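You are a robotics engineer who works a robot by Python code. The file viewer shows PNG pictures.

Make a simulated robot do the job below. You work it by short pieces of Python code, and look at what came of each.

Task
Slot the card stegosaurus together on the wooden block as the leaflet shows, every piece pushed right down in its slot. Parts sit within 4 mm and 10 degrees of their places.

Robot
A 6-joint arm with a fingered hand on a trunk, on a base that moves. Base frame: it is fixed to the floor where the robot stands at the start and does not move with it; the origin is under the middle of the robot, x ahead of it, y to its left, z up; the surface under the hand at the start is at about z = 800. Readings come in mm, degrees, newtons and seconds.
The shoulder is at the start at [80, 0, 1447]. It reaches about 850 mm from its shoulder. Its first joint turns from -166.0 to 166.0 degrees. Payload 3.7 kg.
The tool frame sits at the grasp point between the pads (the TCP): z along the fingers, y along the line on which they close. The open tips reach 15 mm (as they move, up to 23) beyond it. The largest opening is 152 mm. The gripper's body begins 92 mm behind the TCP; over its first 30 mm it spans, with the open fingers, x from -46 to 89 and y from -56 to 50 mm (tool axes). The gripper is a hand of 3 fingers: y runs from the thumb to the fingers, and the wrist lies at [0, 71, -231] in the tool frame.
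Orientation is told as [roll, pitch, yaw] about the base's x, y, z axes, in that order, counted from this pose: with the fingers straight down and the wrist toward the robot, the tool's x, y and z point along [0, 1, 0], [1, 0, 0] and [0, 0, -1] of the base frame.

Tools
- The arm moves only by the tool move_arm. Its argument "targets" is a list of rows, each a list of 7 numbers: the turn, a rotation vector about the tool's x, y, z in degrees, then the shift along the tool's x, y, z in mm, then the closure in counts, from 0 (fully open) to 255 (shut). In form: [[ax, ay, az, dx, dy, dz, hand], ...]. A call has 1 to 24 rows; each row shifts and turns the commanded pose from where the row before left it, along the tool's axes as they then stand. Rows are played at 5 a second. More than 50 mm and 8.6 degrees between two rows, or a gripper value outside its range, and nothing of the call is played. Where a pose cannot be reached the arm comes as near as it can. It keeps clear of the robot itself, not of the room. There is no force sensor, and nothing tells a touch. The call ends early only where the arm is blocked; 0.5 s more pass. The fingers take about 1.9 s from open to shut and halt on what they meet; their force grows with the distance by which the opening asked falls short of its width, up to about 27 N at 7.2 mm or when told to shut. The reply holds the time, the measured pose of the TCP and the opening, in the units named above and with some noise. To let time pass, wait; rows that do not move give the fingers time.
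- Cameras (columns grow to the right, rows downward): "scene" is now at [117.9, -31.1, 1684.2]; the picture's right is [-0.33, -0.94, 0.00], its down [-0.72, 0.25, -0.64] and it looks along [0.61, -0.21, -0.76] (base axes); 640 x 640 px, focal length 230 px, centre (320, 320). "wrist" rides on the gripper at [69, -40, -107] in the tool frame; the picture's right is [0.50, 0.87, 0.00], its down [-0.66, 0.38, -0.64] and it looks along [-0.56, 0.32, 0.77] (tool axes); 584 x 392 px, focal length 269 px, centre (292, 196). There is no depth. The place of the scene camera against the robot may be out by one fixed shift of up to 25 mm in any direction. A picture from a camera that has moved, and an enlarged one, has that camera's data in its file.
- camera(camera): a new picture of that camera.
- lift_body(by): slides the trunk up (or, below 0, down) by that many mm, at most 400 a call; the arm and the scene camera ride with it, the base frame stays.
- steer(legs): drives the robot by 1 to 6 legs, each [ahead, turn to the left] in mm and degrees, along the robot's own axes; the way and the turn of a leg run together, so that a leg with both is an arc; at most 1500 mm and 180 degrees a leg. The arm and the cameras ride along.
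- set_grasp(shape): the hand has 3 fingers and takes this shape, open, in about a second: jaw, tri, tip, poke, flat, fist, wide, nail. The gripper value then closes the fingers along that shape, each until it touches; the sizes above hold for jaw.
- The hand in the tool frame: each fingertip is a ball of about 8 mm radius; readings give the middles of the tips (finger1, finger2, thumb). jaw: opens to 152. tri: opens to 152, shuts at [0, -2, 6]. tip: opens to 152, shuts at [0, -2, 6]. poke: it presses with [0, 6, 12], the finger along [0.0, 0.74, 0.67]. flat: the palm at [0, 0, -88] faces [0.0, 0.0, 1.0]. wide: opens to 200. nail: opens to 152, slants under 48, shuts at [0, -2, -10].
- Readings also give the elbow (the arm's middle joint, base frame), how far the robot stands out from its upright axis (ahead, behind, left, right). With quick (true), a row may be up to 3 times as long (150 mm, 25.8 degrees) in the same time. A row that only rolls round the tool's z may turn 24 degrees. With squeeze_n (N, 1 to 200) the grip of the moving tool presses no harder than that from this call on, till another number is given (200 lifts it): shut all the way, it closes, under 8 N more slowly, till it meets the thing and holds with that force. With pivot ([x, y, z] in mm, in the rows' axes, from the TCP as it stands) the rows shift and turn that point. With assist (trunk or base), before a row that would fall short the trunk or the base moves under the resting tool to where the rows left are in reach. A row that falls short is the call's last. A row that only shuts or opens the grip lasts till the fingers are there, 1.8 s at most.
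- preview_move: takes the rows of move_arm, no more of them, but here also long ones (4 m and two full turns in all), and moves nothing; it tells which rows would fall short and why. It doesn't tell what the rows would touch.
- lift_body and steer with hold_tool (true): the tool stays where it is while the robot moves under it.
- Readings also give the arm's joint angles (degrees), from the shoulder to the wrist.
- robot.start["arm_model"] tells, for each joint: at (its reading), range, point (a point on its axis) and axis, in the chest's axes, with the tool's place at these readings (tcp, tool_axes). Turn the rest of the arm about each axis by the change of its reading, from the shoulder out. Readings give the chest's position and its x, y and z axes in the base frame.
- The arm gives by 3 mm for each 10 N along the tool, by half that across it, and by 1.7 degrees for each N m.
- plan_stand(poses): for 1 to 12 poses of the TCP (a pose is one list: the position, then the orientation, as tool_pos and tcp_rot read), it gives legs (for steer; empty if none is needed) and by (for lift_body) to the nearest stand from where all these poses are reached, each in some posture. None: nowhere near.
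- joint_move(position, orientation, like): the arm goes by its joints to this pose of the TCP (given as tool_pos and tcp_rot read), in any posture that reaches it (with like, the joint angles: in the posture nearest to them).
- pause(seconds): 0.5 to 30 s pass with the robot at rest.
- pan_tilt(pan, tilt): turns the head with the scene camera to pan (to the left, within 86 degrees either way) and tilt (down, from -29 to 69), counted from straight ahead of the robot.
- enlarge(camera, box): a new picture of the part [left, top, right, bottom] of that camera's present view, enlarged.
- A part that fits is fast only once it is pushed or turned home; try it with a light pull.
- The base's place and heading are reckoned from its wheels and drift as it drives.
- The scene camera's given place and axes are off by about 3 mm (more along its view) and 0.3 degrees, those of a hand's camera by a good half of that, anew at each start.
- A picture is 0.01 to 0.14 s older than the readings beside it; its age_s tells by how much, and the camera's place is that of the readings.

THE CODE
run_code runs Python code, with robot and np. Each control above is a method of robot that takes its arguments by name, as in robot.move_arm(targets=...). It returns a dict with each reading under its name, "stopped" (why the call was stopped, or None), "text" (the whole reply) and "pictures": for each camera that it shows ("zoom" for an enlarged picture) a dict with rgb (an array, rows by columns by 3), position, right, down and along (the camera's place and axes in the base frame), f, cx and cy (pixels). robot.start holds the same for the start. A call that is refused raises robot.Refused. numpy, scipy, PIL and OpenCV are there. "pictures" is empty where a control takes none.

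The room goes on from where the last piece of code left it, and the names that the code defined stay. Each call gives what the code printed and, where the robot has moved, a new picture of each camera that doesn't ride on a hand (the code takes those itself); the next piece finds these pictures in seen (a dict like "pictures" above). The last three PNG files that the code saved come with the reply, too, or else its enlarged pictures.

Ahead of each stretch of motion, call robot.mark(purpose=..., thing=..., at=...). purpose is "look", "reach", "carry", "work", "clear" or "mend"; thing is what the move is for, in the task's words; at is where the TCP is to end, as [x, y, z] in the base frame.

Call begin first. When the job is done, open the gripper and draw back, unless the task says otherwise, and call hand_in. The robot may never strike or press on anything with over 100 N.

Request:
begin()

```text
The code runs in /workdir/runs/start0.
t: 0.0
tool_pos: [516.7, -136.6, 923.3]
tcp_rot: [0.0, -0.1, 0.0]
width: 151.7
shape: jaw
fingertips: [[72.8, 42.2, 6.1], [-73.4, 41.8, 6.2], [0.3, -84.1, 6.1]]
joint angles: [15.1, 48.7, 0.0, 27.8, -10.6, -115.2, -16.2]
elbow: [348.6, -73.0, 1247.4]
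trunk travel left (down, up): [-808.0, 32.0]
robot x, y, heading: [-0.8, 0.9, 0.0]
stands out: [645.0, 268.0, 304.0, 304.0]
chest position: [0.1, -0.3, 1446.9]
chest axes: [[1.0, 0.0, 0.0], [0.0, 1.0, 0.0001], [0.0, -0.0001, 1.0]]
head pan, tilt: [-19.4, 49.9]
at 0 s; pictures: scene
```

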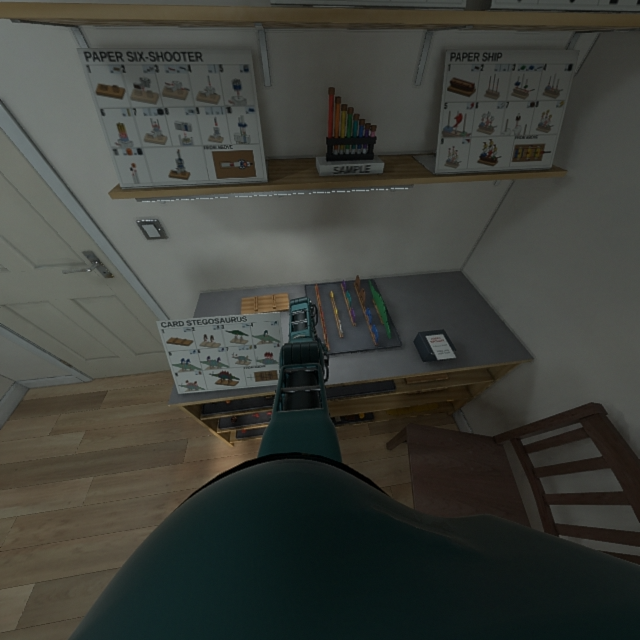

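```python
from PIL import Image
print(robot.start.keys())
print(robot.start['arm_model'])
def save(p,name,scale=1):
    im=Image.fromarray(np.asarray(p['rgb']).astype(np.uint8))
    if scale!=1: im=im.resize((int(im.width*scale),int(im.height*scale)),Image.LANCZOS)
    im.save(name)
z1=robot.enlarge(camera='scene',box=[155,290,290,400])
print(z1['text'])
z2=robot.enlarge(camera='scene',box=[295,260,415,370])
z3=robot.enlarge(camera='scene',box=[225,270,315,340])
for i,z in enumerate([z1,z2,z3]):
    p=z['pictures']['zoom']; print({k:(v if k!='rgb' else v.shape) for k,v in p.items()})
```

```text
dict_keys(['stopped', 'text', 't', 'tool_pos', 'tcp_rot', 'width', 'shape', 'fingertips', 'joint angles', 'elbow', 'trunk travel left (down, up)', 'robot x, y, heading', 'stands out', 'chest position', 'chest axes', 'head pan, tilt', 'pictures', 'arm_model'])
{'at': [15.06, 48.75, 0.0, 27.79, -10.64, -115.17, -16.21], 'range': [[-164.0, 164.0], [-66.0, 124.0], [0.0, 0.0], [2.0, 147.0], [-164.0, 164.0], [-115.0, 55.0], [-172.0, 172.0]], 'point': [[79.9, 0.1, 98.3], [79.9, 0.1, 0.1], [154.3, -19.9, -67.4], [350.1, -72.6, -198.6], [420.8, -91.6, -252.2], [587.9, -136.6, -293.6], [543.0, -136.6, -347.3]], 'axis': [[0.0, -0.0001, -1.0], [-0.2598, -0.9657, 0.0], [0.0, 0.0, 0.0], [-0.2598, -0.9657, 0.0], [0.9391, -0.2527, -0.2328], [-0.2138, -0.9602, 0.1795], [-0.6427, -0.0001, -0.7661]], 'slides': [False, False, False, False, False, False, False], 'tcp': [517.3, -136.6, -524.2], 'tool_axes': [[0.0, 1.0, -0.0002], [1.0, 0.0, 0.0001], [0.0001, -0.0002, -1.0]]}
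4.74 times; it has an f, cx and cy of its own
{'position': array([ 117.9,  -31.1, 1684.2]), 'right': array([-0.3326, -0.9431,  0.    ]), 'down': array([-0.7213,  0.2544, -0.6442]), 'along': array([ 0.6075, -0.2142, -0.7649]), 'f': 1092.9, 'cx': 782.2, 'cy': 201.5, 'age_s': 0.038, 'rgb': (640, 640, 3)}
{'position': array([ 117.9,  -31.1, 1684.2]), 'right': array([-0.3326, -0.9431,  0.    ]), 'down': array([-0.7213,  0.2544, -0.6442]), 'along': array([ 0.6075, -0.2142, -0.7649]), 'f': 1229.5, 'cx': 133.3, 'cy': 346.7, 'age_s': 0.038, 'rgb': (640, 640, 3)}
{'position': array([ 117.9,  -31.1, 1684.2]), 'right': array([-0.3326, -0.9431,  0.    ]), 'down': array([-0.7213,  0.2544, -0.6442]), 'along': array([ 0.6075, -0.2142, -0.7649]), 'f': 1639.3, 'cx': 675.6, 'cy': 426.7, 'age_s': 0.038, 'rgb': (640, 640, 3)}
at 0 s; pictures: 002_zoom.png, 003_zoom.png, 004_zoom.png
```

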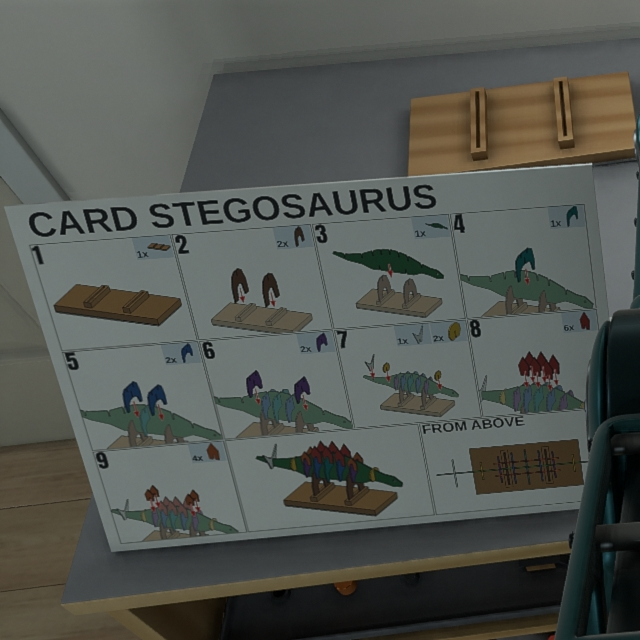

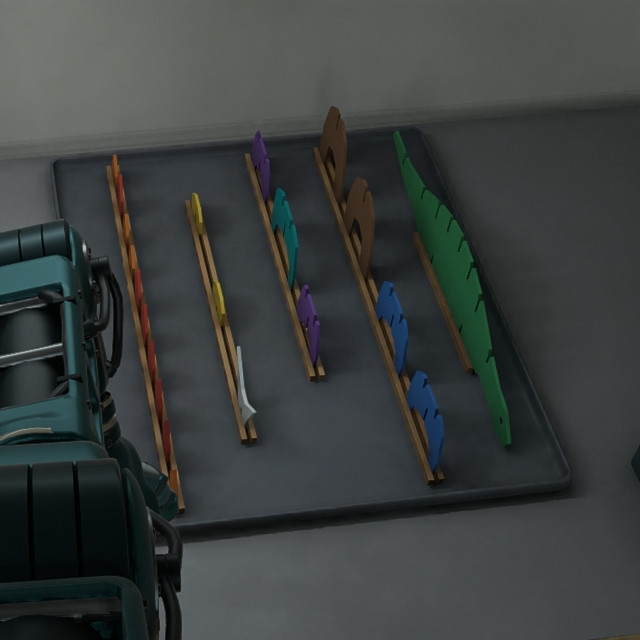

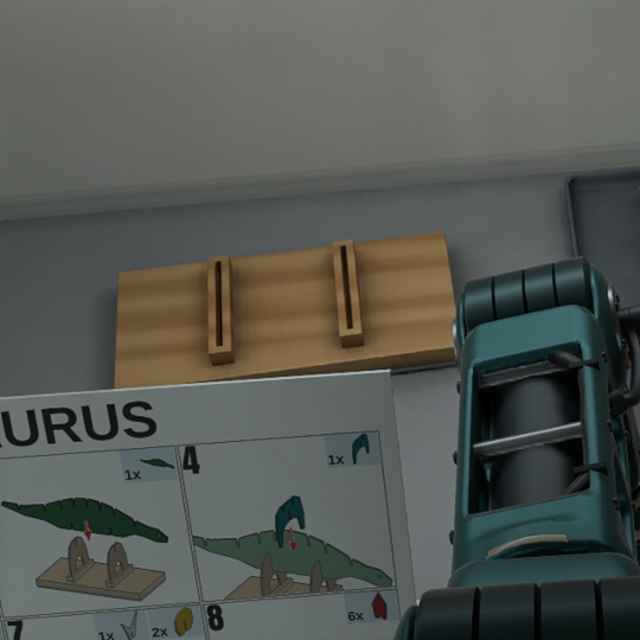

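```python
S0=robot.start['pictures']['scene']
Z={}
for n,b in dict(a=[158,330,228,400],b=[215,325,285,395],c=[205,360,285,400]).items():
    Z[n]=robot.enlarge(camera='scene',box=b)['pictures']['zoom']
    save(Z[n],f'leaf_{n}.png',1.6)
```

```text
at 0 s; pictures: leaf_a.png, leaf_b.png, leaf_c.png
```

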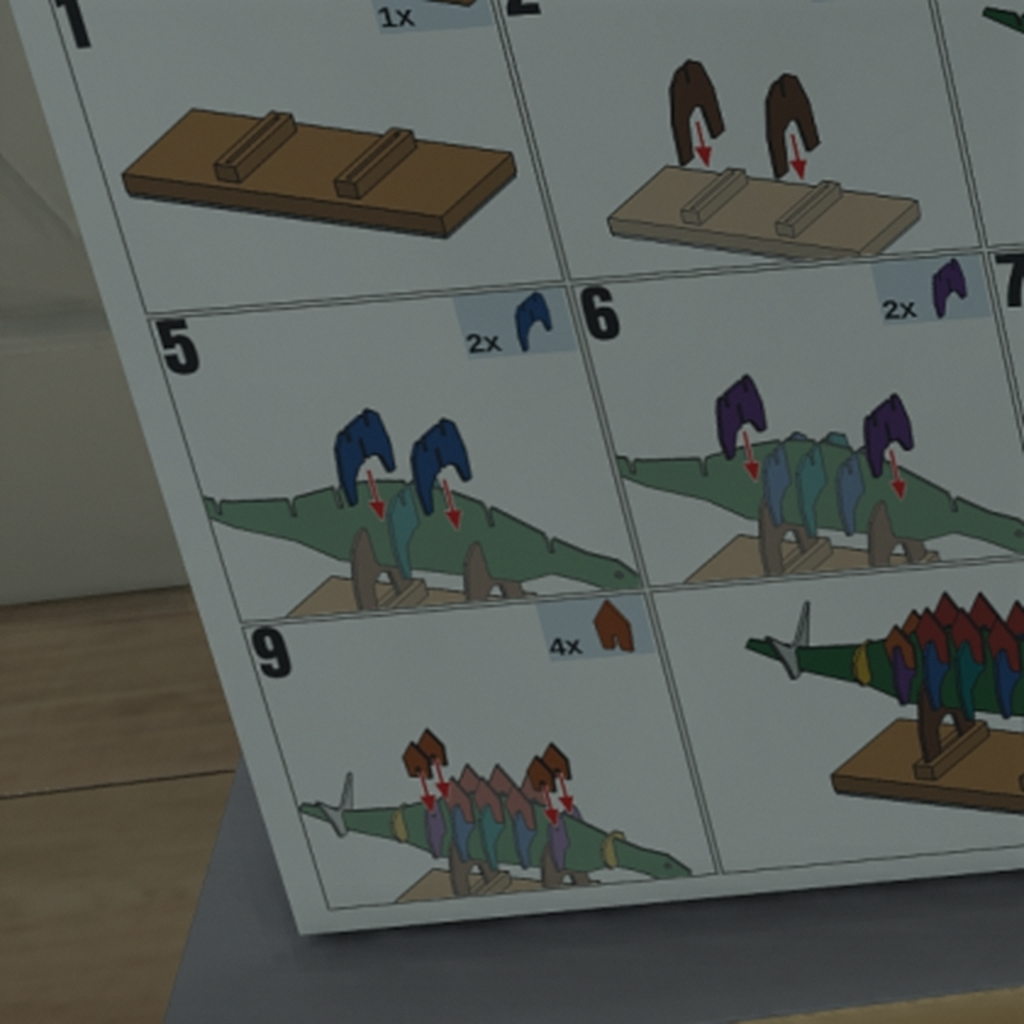

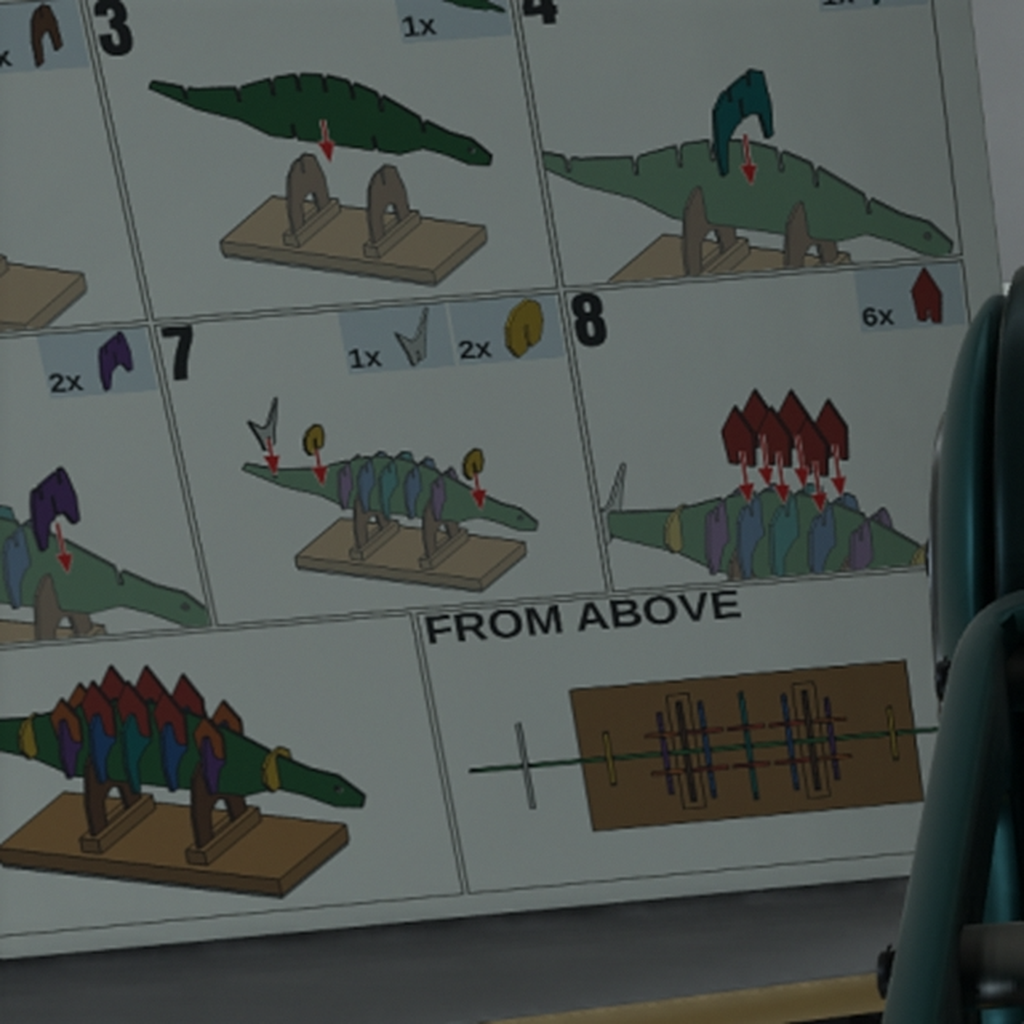

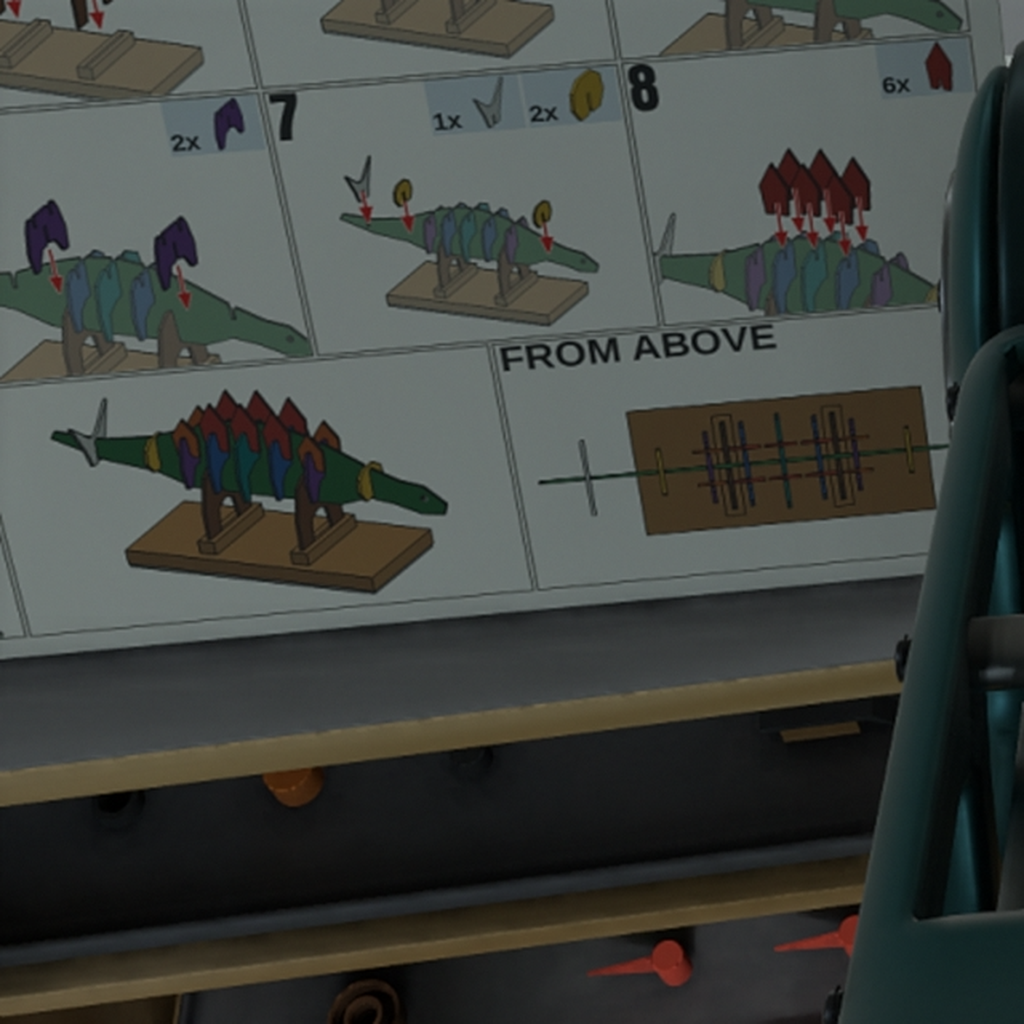

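```python
import time, os
r=robot.camera(camera='wrist'); print(r['text'])
W0=r['pictures']['wrist']; save(W0,'w0.png',2)
print({k:(v if k!='rgb' else v.shape) for k,v in W0.items()})
Z['sign']=robot.enlarge(camera='scene',box=[405,315,470,380])['pictures']['zoom']; save(Z['sign'],'sign.png')
Z['tray']=robot.enlarge(camera='scene',box=[300,265,405,370])['pictures']['zoom']; save(Z['tray'],'tray.png',2)
print(os.listdir('.'), os.cpu_count())
```

```text
taken
{'position': array([ 477.6,  -66.5, 1027.9]), 'right': array([0.8666, 0.4989, 0.0013]), 'down': array([ 0.381 , -0.6632,  0.6442]), 'along': array([ 0.3222, -0.5578, -0.7649]), 'f': 269.3, 'cx': 292.0, 'cy': 196.0, 'age_s': 0.044, 'rgb': (392, 584, 3)}
['leaf_a.png', 'now.json', '.link', 'tray.png', '.new', '.mark', '.shown', 'leaf_b.png', 'printed.txt', 'leaf_c.png', 'sign.png', 'w0.png', 'pics'] 2
at 0 s; pictures: w0.png, sign.png, tray.png
```

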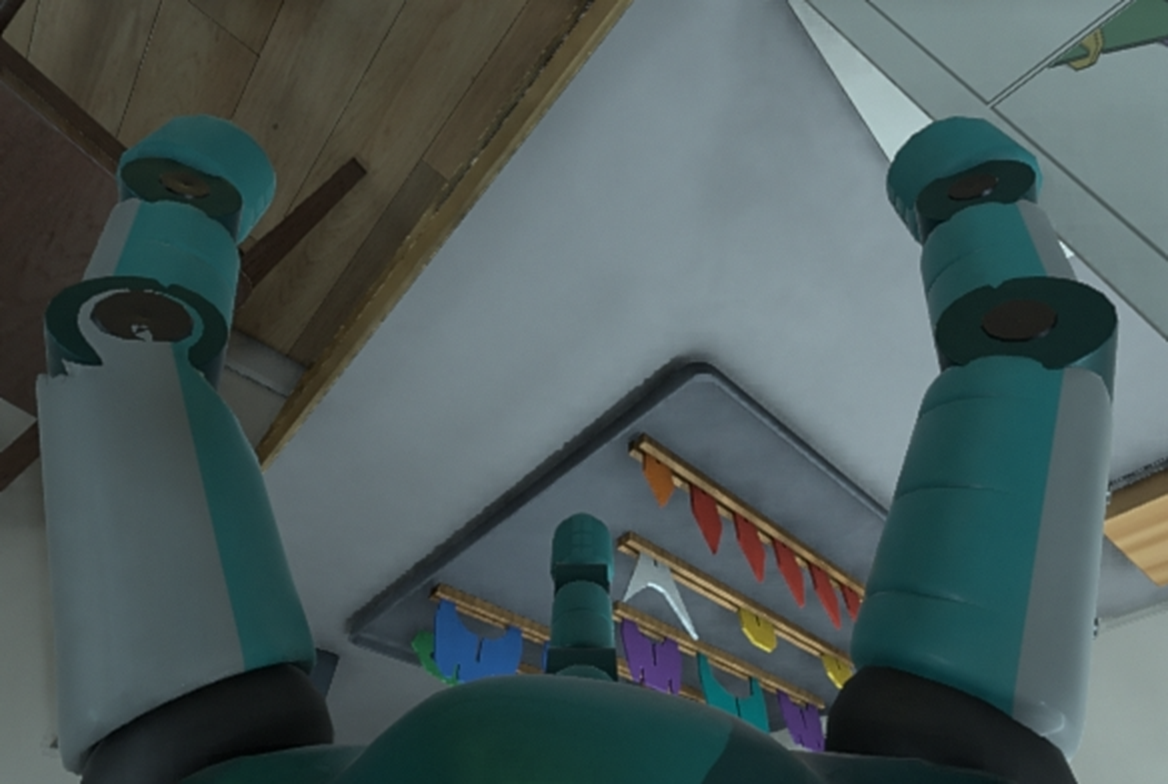

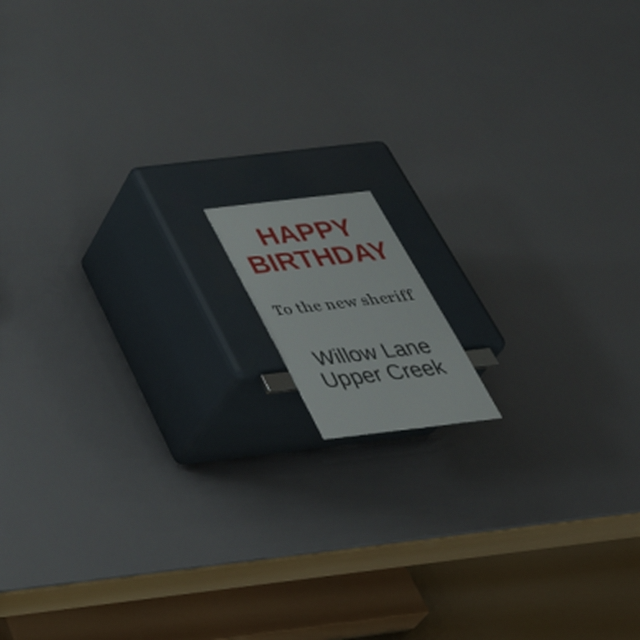

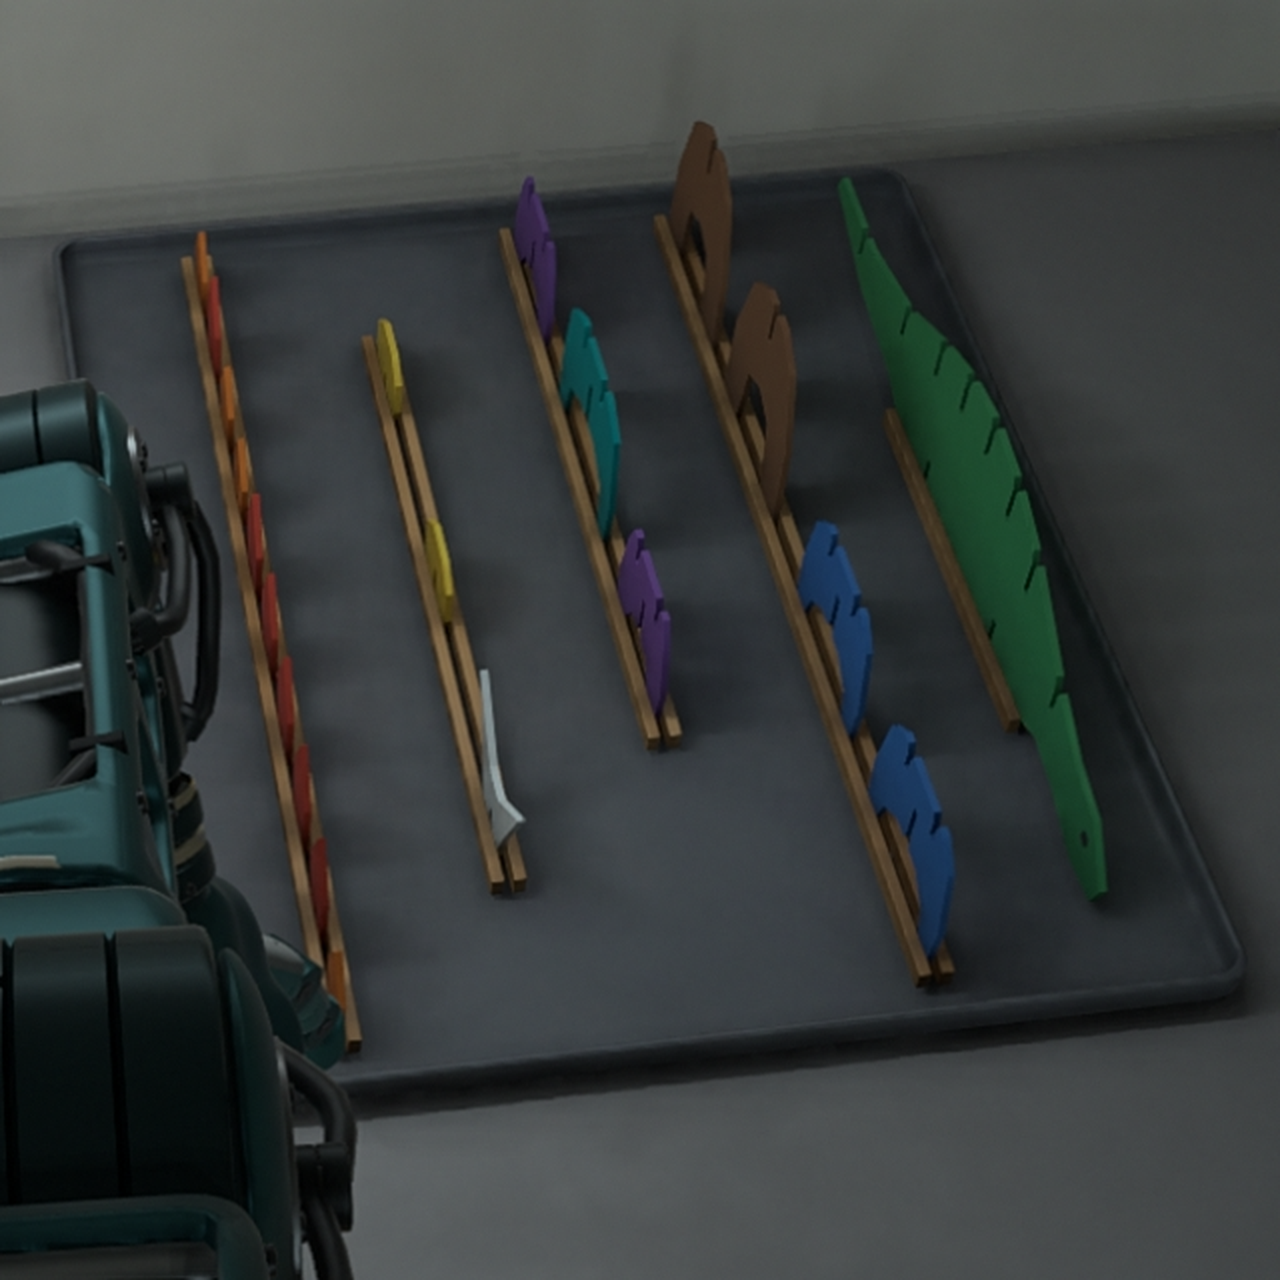

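```python
np.set_printoptions(precision=2,suppress=True,linewidth=160)
def ray(p,u,v):
    d=np.array(p['along'])+np.array(p['right'])*(u-p['cx'])/p['f']+np.array(p['down'])*(v-p['cy'])/p['f']
    return np.array(p['position'],float),d/np.linalg.norm(d)
def onz(p,u,v,z):
    o,d=ray(p,u,v); return o+d*(z-o[2])/d[2]
def onplane(p,u,v,P,n):
    o,d=ray(p,u,v); return o+d*np.dot(np.array(P)-o,n)/np.dot(d,n)
def proj(p,X):
    X=np.asarray(X,float)-np.array(p['position']); z=X@np.array(p['along'])
    return np.stack([p['cx']+p['f']*(X@np.array(p['right']))/z,p['cy']+p['f']*(X@np.array(p['down']))/z],-1)
def tri(obs):
    A=np.zeros((3,3));b=np.zeros(3);rs=[]
    for p,u,v in obs:
        o,d=ray(p,u,v);M=np.eye(3)-np.outer(d,d);A+=M;b+=M@o;rs.append((o,M))
    X=np.linalg.solve(A,b); return X,[float(np.linalg.norm(M@(X-o))) for o,M in rs]
print('desk', [onz(S0,*q,800) for q in [(169,403),(201,293),(461,271),(532,358)]])
T=Z['tray']
for n,q in dict(r1n=(345,1042),r1f=(196,258),r2n=(508,883),r2f=(378,338),r3n=(663,740),r3f=(513,230),r4n=(935,975),r4f=(668,218),r5n=(1022,722),r5f=(898,410)).items():
    print(n,onz(T,q[0]/2,q[1]/2,810))
print('tray',[onz(T,q[0]/2,q[1]/2,805) for q in [(60,245),(900,172),(1243,985)]])
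B=z3['pictures']['zoom']
print('block',[onz(B,*q,820) for q in [(119,272),(444,233),(115,388),(460,348)]])
print('slots',[onz(B,*q,830) for q in [(219,262),(220,346),(343,245),(350,330)]])
print(tri([(T,345/2,1042/2),(W0,641/2,441/2)]),tri([(T,508/2,883/2),(W0,626/2,538/2)]),tri([(T,935/2,975/2),(W0,438/2,590/2)]),tri([(T,485/2,672/2),(W0,696/2,638/2)]))
L=z1['pictures']['zoom']
print('leaflet bottom',onz(L,111,551,803),onz(L,580,512,803))
print(robot.start['text'])
```

```text
desk [array([619.62, 408.16, 800.  ]), array([1225.59,  280.41,  800.  ]), array([  902.72, -1221.18,   800.  ]), array([  303.33, -1086.4 ,   800.  ])]
r1n [ 632.24 -251.71  810.  ]
r1f [1055.52 -338.19  810.  ]
r2n [ 678.4  -335.83  810.  ]
r2f [ 977.15 -398.35  810.  ]
r3n [ 722.48 -421.34  810.  ]
r3f [1024.65 -484.56  810.  ]
r4n [ 586.59 -469.47  810.  ]
r4f [1008.24 -556.65  810.  ]
r5n [ 683.08 -560.84  810.  ]
r5f [ 857.85 -597.99  810.  ]
tray [array([1090.69, -282.76,  805.  ]), array([1006.69, -679.05,  805.  ]), array([ 546.99, -578.39,  805.  ])]
block [array([1085.68,   69.55,  820.  ]), array([1046.01, -170.39,  820.  ]), array([968.93,  86.84, 820.  ]), array([ 925.46, -151.64,  820.  ])]
slots [array([1060.46,   -3.13,  830.  ]), array([974.73,  10.13, 830.  ]), array([1047.77,  -93.98,  830.  ]), array([959.42, -80.32, 830.  ])]
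(array([ 633.48, -255.2 ,  794.84]), [6.639267238753324, 6.6392672387533125]) (array([ 677.34, -339.82,  799.16]), [6.889435747288356, 6.889435747288487]) (array([ 581.62, -470.11,  804.11]), [7.179769297600879, 7.1797692976013066]) (array([ 741.91, -354.34,  849.95]), [6.002413762879517, 6.002413762879565])
leaflet bottom [645.31 374.01 803.  ] [549.34  -0.83 803.  ]
t: 0.0
tool_pos: [516.7, -136.6, 923.3]
tcp_rot: [0.0, -0.1, 0.0]
width: 151.7
shape: jaw
fingertips: [[72.8, 42.2, 6.1], [-73.4, 41.8, 6.2], [0.3, -84.1, 6.1]]
joint angles: [15.1, 48.7, 0.0, 27.8, -10.6, -115.2, -16.2]
elbow: [348.6, -73.0, 1247.4]
trunk travel left (down, up): [-808.0, 32.0]
robot x, y, heading: [-0.8, 0.9, 0.0]
stands out: [645.0, 268.0, 304.0, 304.0]
chest position: [0.1, -0.3, 1446.9]
chest axes: [[1.0, 0.0, 0.0], [0.0, 1.0, 0.0001], [0.0, -0.0001, 1.0]]
head pan, tilt: [-19.4, 49.9]
at 0 s; pictures: none, as the robot has not moved
```

```python
from scipy.spatial.transform import Rotation as Rot
R0=np.array([[0,1,0],[1,0,0],[0,0,-1]],float).T
def rpy2R(rpy): return Rot.from_euler('xyz',rpy,degrees=True).as_matrix()@R0
def R2rpy(R): return Rot.from_matrix(R@R0.T).as_euler('xyz',degrees=True)
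th=np.radians(-11.9)
U=np.array([np.cos(th),np.sin(th),0]);V=np.array([-np.sin(th),np.cos(th),0]);Zv=np.array([0,0,1.])
def uv(X): return np.array([X@U,X@V,X[2]])
def xy(u,v,z): return u*U+v*V+z*Zv
# shelf
print('shelf back',[uv(onplane(S0,*q,xy(1140,0,0),U)) for q in [(275,160),(410,155)]])
zs=onplane(S0,275,160,xy(1140,0,0),U)[2]
print('shelf front',[uv(onz(S0,*q,zs)) for q in [(110,191),(565,170)]])
print('chair',[uv(onz(S0,*q,450)) for q in [(405,427),(495,437),(412,505)]], uv(onz(S0,388,447,0)))
print('desk feet',[uv(onz(S0,*q,0)) for q in [(231,447),(450,415)]])
def Rt(yaw,tilt):
    # yaw about z ; tilt: fingers lean away from robot along U
    return Rot.from_rotvec(-V*np.radians(tilt)).as_matrix()@rpy2R([0,0,yaw])
for tilt in (0,20,35,50):
  for nm,P in dict(block=xy(991,170,900),farleg=xy(1050,-337,870),farorange=xy(1075,-115,830)).items():
    try:
        r=robot.plan_stand(poses=[list(P)+list(R2rpy(Rt(78,tilt)))]); print(tilt,nm,r['text'].replace('\n',' | '))
    except Exception as e: print(tilt,nm,e)
```

```text
shelf back [array([1140.  ,   27.81, 1412.45]), array([1140.  , -495.44, 1410.55])]
shelf front [array([ 916.32,  506.53, 1412.45]), array([ 902.27, -952.07, 1412.45])]
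chair [array([ 398.24, -474.09,  450.  ]), array([ 296.17, -894.75,  450.  ]), array([ 100.36, -390.85,  450.  ])] [ 395.79 -489.79    0.  ]
desk feet [array([529.96, 525.8 ,  -0.  ]), array([ 534.05, -990.39,    0.  ])]
0 block legs: None | by: None
0 farleg legs: None | by: None
0 farorange legs: None | by: None
20 block legs: None | by: None
20 farleg legs: None | by: None
20 farorange legs: None | by: None
35 block legs: [[0.0, 45.0], [424.3, 0.0], [0.0, -45.0]] | by: -300.0
35 farleg legs: None | by: None
35 farorange legs: None | by: None
50 block legs: [[0.0, 45.0], [424.3, 0.0], [0.0, -45.0]] | by: -400.0
50 farleg legs: None | by: None
50 farorange legs: None | by: None
at 0 s; pictures: scene
```

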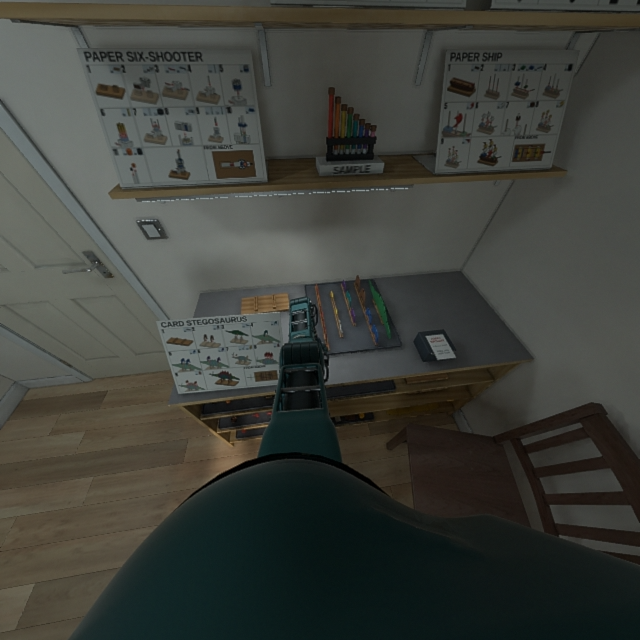

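```python
AM=robot.start['arm_model']
q0=np.array(AM['at']);PT=np.array(AM['point']);AX=np.array(AM['axis']);RG=np.array(AM['range'])
TCP0=np.array(AM['tcp']);TA0=np.array(AM['tool_axes']).T
JI=[0,1,3,4,5,6]
def fk(q,full=False):
    R=np.eye(3);t=np.zeros(3);pts=[];axs=[]
    for i in JI:
        pts.append(R@PT[i]+t);axs.append(R@AX[i])
        Ri=Rot.from_rotvec(AX[i]/np.linalg.norm(AX[i])*np.radians(q[i]-q0[i])).as_matrix()
        t=t+R@(PT[i]-Ri@PT[i]);R=R@Ri
    if full: return R@TCP0+t,R@TA0,np.array(pts),np.array(axs)
    return R@TCP0+t,R@TA0
def ik(P,R,qi,it=60):
    q=np.array(qi,float)
    for k in range(it):
        p,r,pts,axs=fk(q,True)
        e=np.r_[P-p,200*Rot.from_matrix(R@r.T).as_rotvec()]
        if np.linalg.norm(e)<0.05: break
        J=np.vstack([np.cross(axs,p-pts).T,200*axs.T])
        dq=np.degrees(np.linalg.solve(J.T@J+25*np.eye(6),J.T@e))
        m=np.abs(dq).max()
        if m>15: dq*=15/m
        q[JI]+=dq;q=np.clip(q,RG[:,0],RG[:,1])
    return q,np.linalg.norm(e)
for e in (2,14,27.8,60,100):
    q=q0.copy();q[3]=e;p,r,pts,axs=fk(q,True);print(e,np.linalg.norm(pts[4]-pts[1]))
def stand(legs):
    p=np.zeros(3);h=0
    for a,t in legs:
        p=p+a*np.array([np.cos(np.radians(h+t/2)),np.sin(np.radians(h+t/2)),0]);h+=t
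    return uv(p)[:2],h
t0=time.time()
for v in (-300,-100,100):
  for u in (750,800,850,900,950,1000,1040):
    r=robot.plan_stand(poses=[list(xy(u,v,870))+list(R2rpy(Rt(78,40)))])
    print(v,u,r.get('legs'),r.get('by'),stand(r['legs']) if r.get('legs') else '',round(time.time()-t0))
```

```text
2 604.1286128725911
14 607.1285459005578
27.8 602.4971166710125
60 558.7168720197067
100 445.55824162964393
-300 750 [[0.0, -45.0], [106.1, 0.0], [0.0, 45.0]] -300.0 (array([ 88.88, -57.94]), 0.0) 1
-300 800 [[0.0, -45.0], [212.1, 0.0], [0.0, 45.0]] -200.0 (array([ 177.68, -115.83]), 0.0) 1
-300 850 [[0.0, -45.0], [212.1, 0.0], [0.0, 45.0]] -300.0 (array([ 177.68, -115.83]), 0.0) 2
-300 900 [[0.0, -18.4], [237.2, 0.0], [0.0, 18.4]] -400.0 (array([235.68, -26.85]), 0.0) 2
-300 950 [[0.0, -18.4], [237.2, 0.0], [0.0, 18.4]] -400.0 (array([235.68, -26.85]), 0.0) 3
-300 1000 [[0.0, -18.4], [237.2, 0.0], [0.0, 3.4]] -400.0 (array([235.68, -26.85]), -14.999999999999998) 4
-300 1040 None None  4
-100 750 [[0.0, -45.0], [106.1, 0.0], [0.0, 45.0]] -200.0 (array([ 88.88, -57.94]), 0.0) 4
-100 800 [[150.0, 0.0]] -200.0 (array([146.78,  30.93]), 0.0) 5
-100 850 [[0.0, -26.6], [167.7, 0.0], [0.0, 26.6]] -300.0 (array([162.21, -42.56]), 0.0) 5
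-100 900 [[0.0, -18.4], [237.2, 0.0], [0.0, 18.4]] -200.0 (array([235.68, -26.85]), 0.0) 6
-100 950 [[0.0, -18.4], [237.2, 0.0], [0.0, 18.4]] -400.0 (array([235.68, -26.85]), 0.0) 6
-100 1000 [[0.0, -18.4], [237.2, 0.0], [0.0, 18.4]] -400.0 (array([235.68, -26.85]), 0.0) 7
-100 1040 [[0.0, -18.4], [237.2, 0.0], [0.0, 3.4]] -400.0 (array([235.68, -26.85]), -14.999999999999998) 7
100 750 [[75.0, 0.0]] -300.0 (array([73.39, 15.47]), 0.0) 8
100 800 [[150.0, 0.0]] -200.0 (array([146.78,  30.93]), 0.0) 8
100 850 [[225.0, 0.0]] -200.0 (array([220.16,  46.4 ]), 0.0) 9
100 900 [[225.0, 0.0]] -300.0 (array([220.16,  46.4 ]), 0.0) 9
100 950 [[225.0, 0.0]] -400.0 (array([220.16,  46.4 ]), 0.0) 10
100 1000 [[225.0, 0.0]] -400.0 (array([220.16,  46.4 ]), 0.0) 10
100 1040 None None  11
at 0 s; pictures: scene
```

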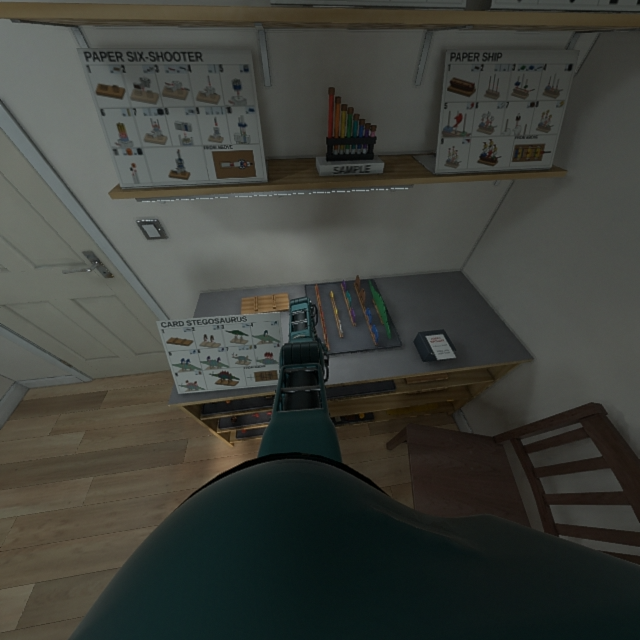

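```python
def zoom(cam,box): return robot.enlarge(camera=cam,box=[int(round(b)) for b in box])['pictures']['zoom']
Z['w1']=zoom('wrist',[300,205,440,380]); save(Z['w1'],'w1.png',2.5)
Z['w2']=zoom('wrist',[170,260,320,360]); save(Z['w2'],'w2.png',2)
Z['w3']=zoom('wrist',[484,200,584,330]); save(Z['w3'],'w3.png',2)
for k in ('w1','w2','w3'): print(Z[k]['rgb'].shape,Z[k]['f'],Z[k]['cx'],Z[k]['cy'])
```

```text
(392, 584, 3) 603.3 117.3 -20.2
(392, 584, 3) 1048.5 475.0 -247.8
(392, 584, 3) 812.1 -296.5 -12.1
at 0 s; pictures: w1.png, w2.png, w3.png
```

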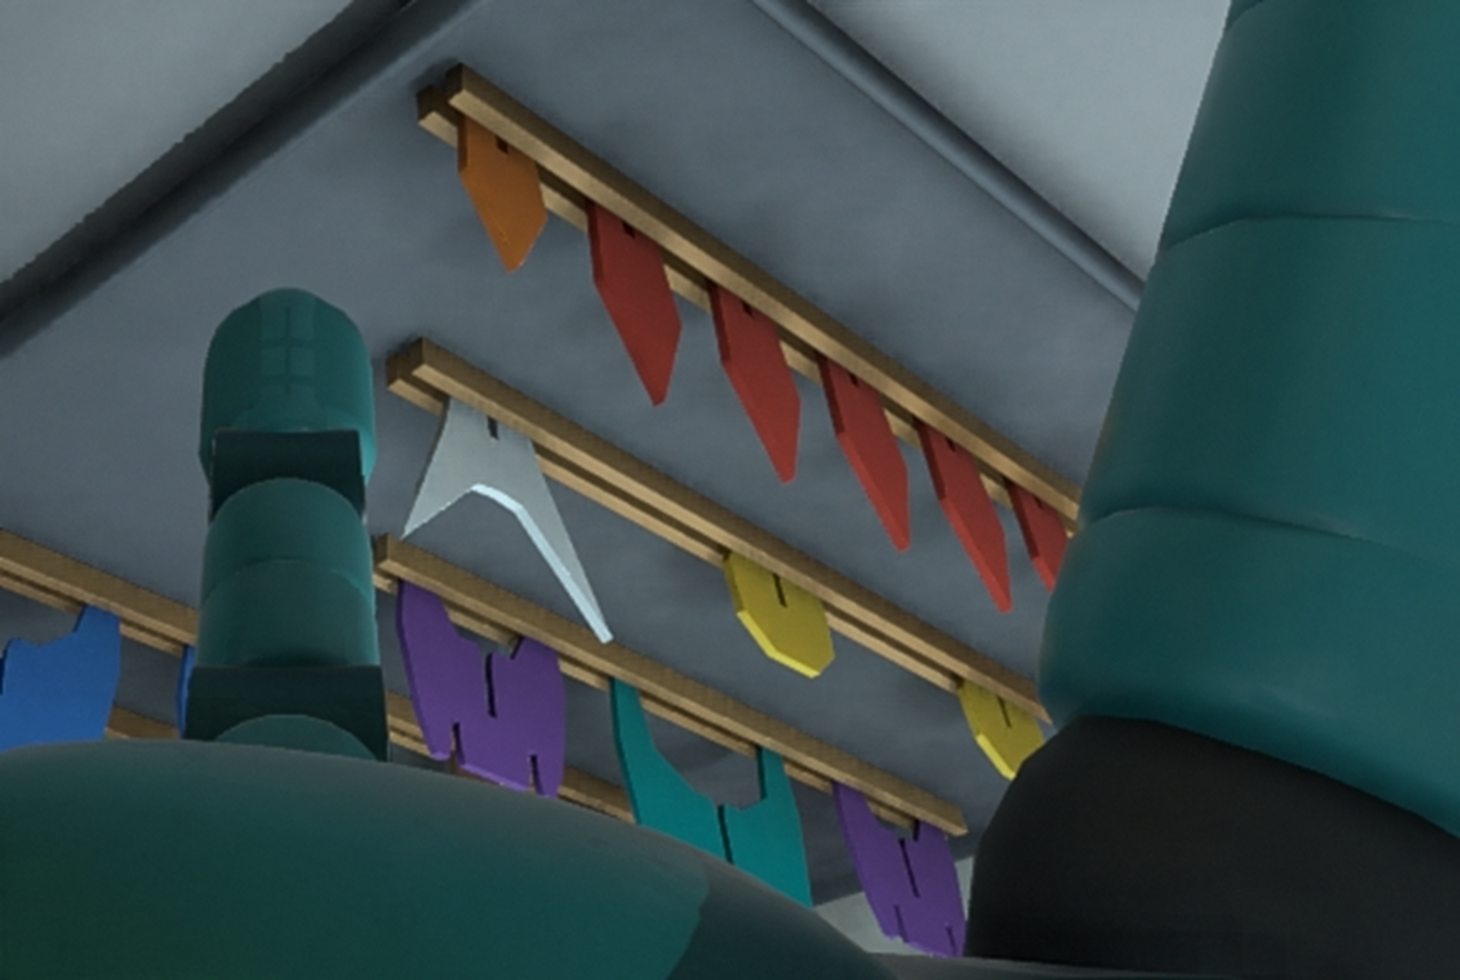

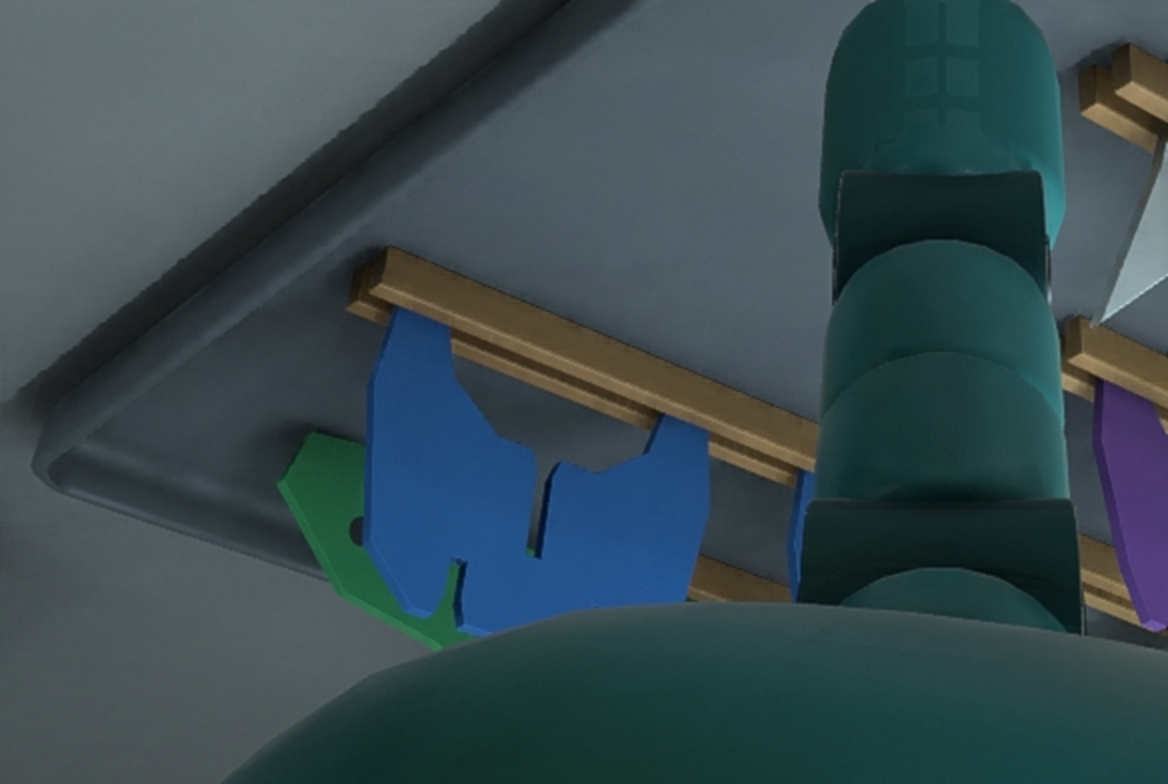

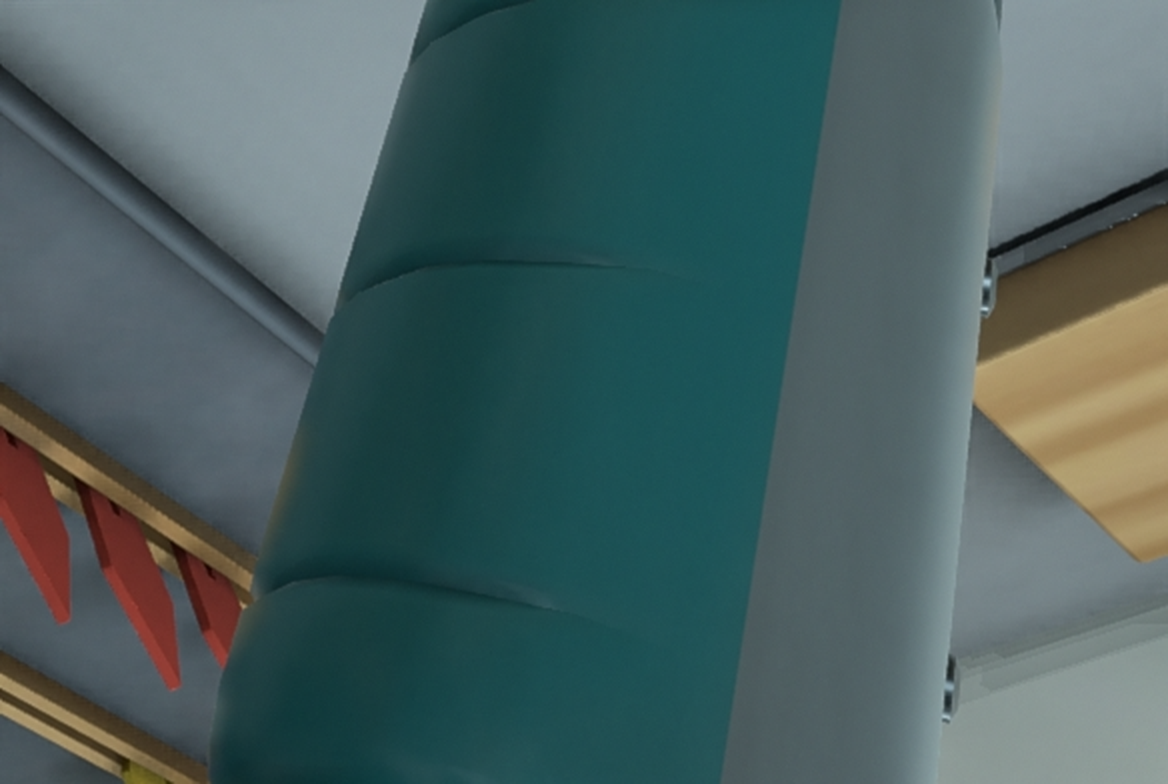

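```python
from scipy.optimize import least_squares
w1,w2,w3=Z['w1'],Z['w2'],Z['w3']
Z['s_r1']=zoom('scene',[318,335,343,360]); save(Z['s_r1'],'s_r1.png',1.5)
corr=[ # name, wrist obs, scene obs
 ('blockFR',(w3,1140/2,561/2),(B,444,233)),
 ('spikeFar',(w1,607/2.5,640/2.5),(T,485/2,671/2)),
 ('spikeNear',(w1,404/2.5,538/2.5),(T,520/2,820/2)),
 ('r2 nearL top',(w1,411/2.5,365/2.5),(T,491/2,884/2)),
 ('r4 nearL top',(w2,370/2,292/2),(T,917/2,977/2)),
 ('r3 farL top',(w1,966/2.5,832/2.5),(T,500/2,229/2)),
 ('red1 tip',(w1,660/2.5,404/2.5),(T,321/2,838/2)),
 ('red2 tip',(w1,787/2.5,483/2.5),(T,302/2,744/2)),
 ('red3 tip',(w1,903/2.5,550/2.5),(T,286/2,657/2)),
 ('red4 tip',(w1,1005/2.5,611/2.5),(T,270/2,573/2)),
]
def shifted(p,s): q=dict(p);q['position']=np.array(p['position'])+s;return q
def res(s):
    o=[]
    for n,a,b in corr:
        X,e=tri([a,(shifted(b[0],s),b[1],b[2])])
        o+=list((proj(a[0],X)-a[1:])/a[0]['f']*1000)+list((proj(shifted(b[0],s),X)-b[1:])/b[0]['f']*1000)
    return np.r_[o,s/30]
sol=least_squares(res,np.zeros(3));print(sol.x,sol.fun.std())
for n,a,b in corr:
    X,e=tri([a,(shifted(b[0],sol.x),b[1],b[2])]);print(n,uv(X),np.round(e,1))
for z in (815,820,825): print(z,uv(onz(w3,570,280.5,z)),uv(onz(w3,985/2,368/2,z)),uv(onz(w3,584,285/2,z)))
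# leaflet
bl,br=onz(L,111,551,803),onz(L,580,512,803)
for z in (950,980,1000,1020,1040):
    a,b=onz(L,6,207,z),onz(L,593,163,z);print(z,uv(a),uv(b),np.linalg.norm(a-b))
print(uv(bl),uv(br))
```

```text
[-11.77  -1.83  -6.63] 0.7222344089547634
blockFR [1045.87   44.38  814.88] [0.3 0.3]
spikeFar [ 788.63 -193.14  851.09] [0.4 0.4]
spikeNear [ 717.43 -192.88  849.9 ] [0.5 0.5]
r2 nearL top [ 718.14 -185.81  807.71] [1. 1.]
r4 nearL top [ 655.17 -333.41  809.51] [0.5 0.5]
r3 farL top [1088.47 -260.89  806.57] [0.9 0.9]
red1 tip [ 718.37 -118.79  850.49] [0.5 0.5]
red2 tip [ 761.2  -118.31  851.98] [0. 0.]
red3 tip [ 804.92 -118.24  851.71] [0.2 0.2]
red4 tip [ 848.71 -118.27  851.74] [0. 0.]
815 [1045.5    44.09  815.  ] [928.24  44.2  815.  ] [924.61  78.29 815.  ]
820 [1032.25   43.84  820.  ] [917.73  43.94 820.  ] [914.19  77.24 820.  ]
825 [1018.99   43.59  825.  ] [907.23  43.69 825.  ] [903.77  76.18 825.  ]
950 [817.44 586.77 950.  ] [802.36  76.75 950.  ] 510.243705163098
980 [789.02 562.54 980.  ] [774.55  73.36 980.  ] 489.39473873039174
1000 [ 770.07  546.39 1000.  ] [ 756.01   71.11 1000.  ] 475.49542777525426
1020 [ 751.12  530.24 1020.  ] [ 737.47   68.85 1020.  ] 461.5961168201167
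1040 [ 732.17  514.09 1040.  ] [ 718.93   66.59 1040.  ] 447.6968058649792
[554.32 499.04 803.  ] [537.71 112.46 803.  ]
at 0 s; pictures: s_r1.png
```

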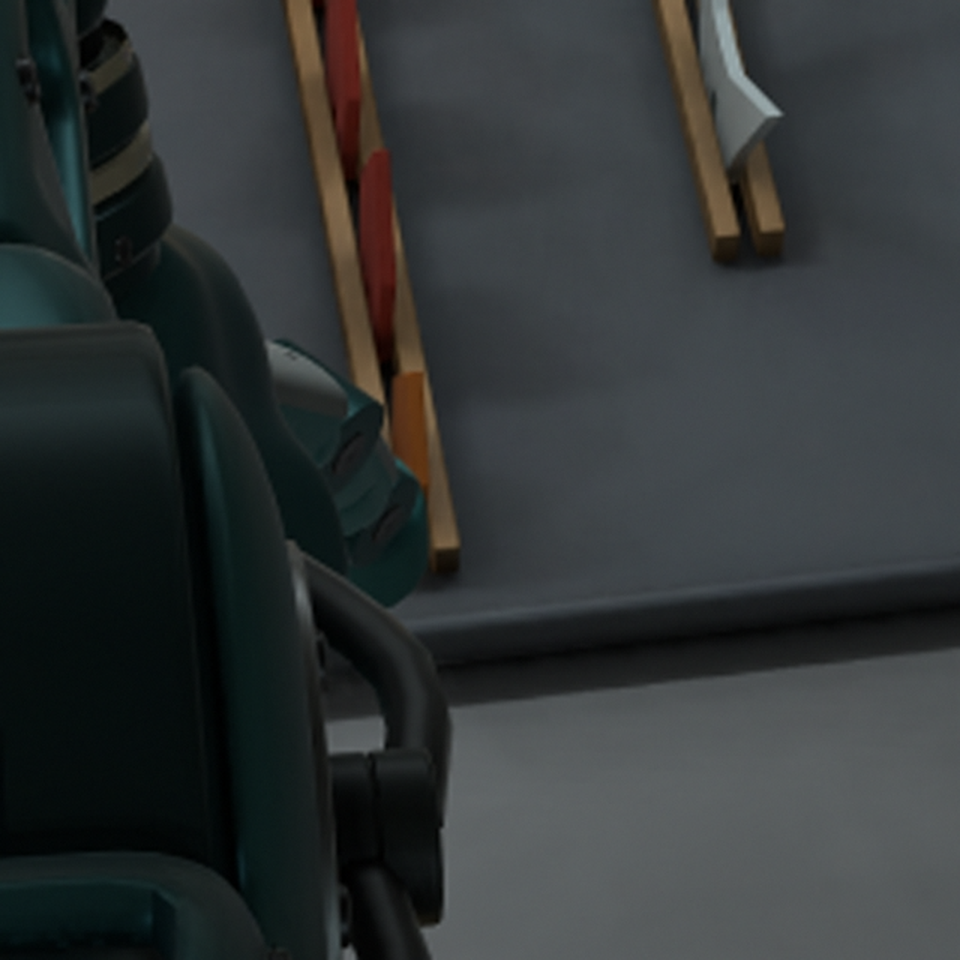

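```python
for v in (150,230,300):
  for u in (900,940,960,980,1000,1020,1040):
    r=robot.plan_stand(poses=[list(xy(u,v,1000))+list(R2rpy(Rt(78,30)))])
    print(v,u,r.get('legs'),r.get('by'),stand(r['legs']) if r.get('legs') else '')
Z['under']=zoom('scene',[160,360,300,500]); save(Z['under'],'under1.png',1.5)
Z['under2']=zoom('scene',[320,350,520,550]); save(Z['under2'],'under2.png',1.5)
```

```text
150 900 [[0.0, 18.4], [237.2, 0.0], [0.0, -18.4]] -200.0 (array([204.8 , 119.67]), 0.0)
150 940 [[225.0, 0.0]] -200.0 (array([220.16,  46.4 ]), 0.0)
150 960 [[225.0, 0.0]] -200.0 (array([220.16,  46.4 ]), 0.0)
150 980 [[0.0, 45.0], [424.3, 0.0], [0.0, -60.0]] -200.0 (array([231.71, 355.44]), -15.0)
150 1000 None None 
150 1020 None None 
150 1040 None None 
230 900 [[0.0, 45.0], [424.3, 0.0], [0.0, -45.0]] -200.0 (array([231.71, 355.44]), 0.0)
230 940 [[0.0, 45.0], [424.3, 0.0], [0.0, -45.0]] -200.0 (array([231.71, 355.44]), 0.0)
230 960 [[0.0, 45.0], [424.3, 0.0], [0.0, -45.0]] -200.0 (array([231.71, 355.44]), 0.0)
230 980 [[0.0, 45.0], [424.3, 0.0], [0.0, -45.0]] -200.0 (array([231.71, 355.44]), 0.0)
230 1000 None None 
230 1020 None None 
230 1040 None None 
300 900 [[0.0, 45.0], [424.3, 0.0], [0.0, -45.0]] -200.0 (array([231.71, 355.44]), 0.0)
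300 940 [[0.0, 45.0], [424.3, 0.0], [0.0, -45.0]] -200.0 (array([231.71, 355.44]), 0.0)
300 960 [[0.0, 45.0], [424.3, 0.0], [0.0, -45.0]] -200.0 (array([231.71, 355.44]), 0.0)
300 980 [[0.0, 45.0], [424.3, 0.0], [0.0, -45.0]] -200.0 (array([231.71, 355.44]), 0.0)
300 1000 [[0.0, 39.3], [1066.0, 0.0], [0.0, -54.3]] -200.0 (array([667.96, 830.77]), -15.0)
300 1020 [[0.0, 39.3], [1066.0, 0.0], [0.0, -54.3]] -200.0 (array([667.96, 830.77]), -15.0)
300 1040 [[0.0, 39.3], [1066.0, 0.0], [0.0, -54.3]] -200.0 (array([667.96, 830.77]), -15.0)
at 0 s; pictures: scene, under1.png, under2.png
```

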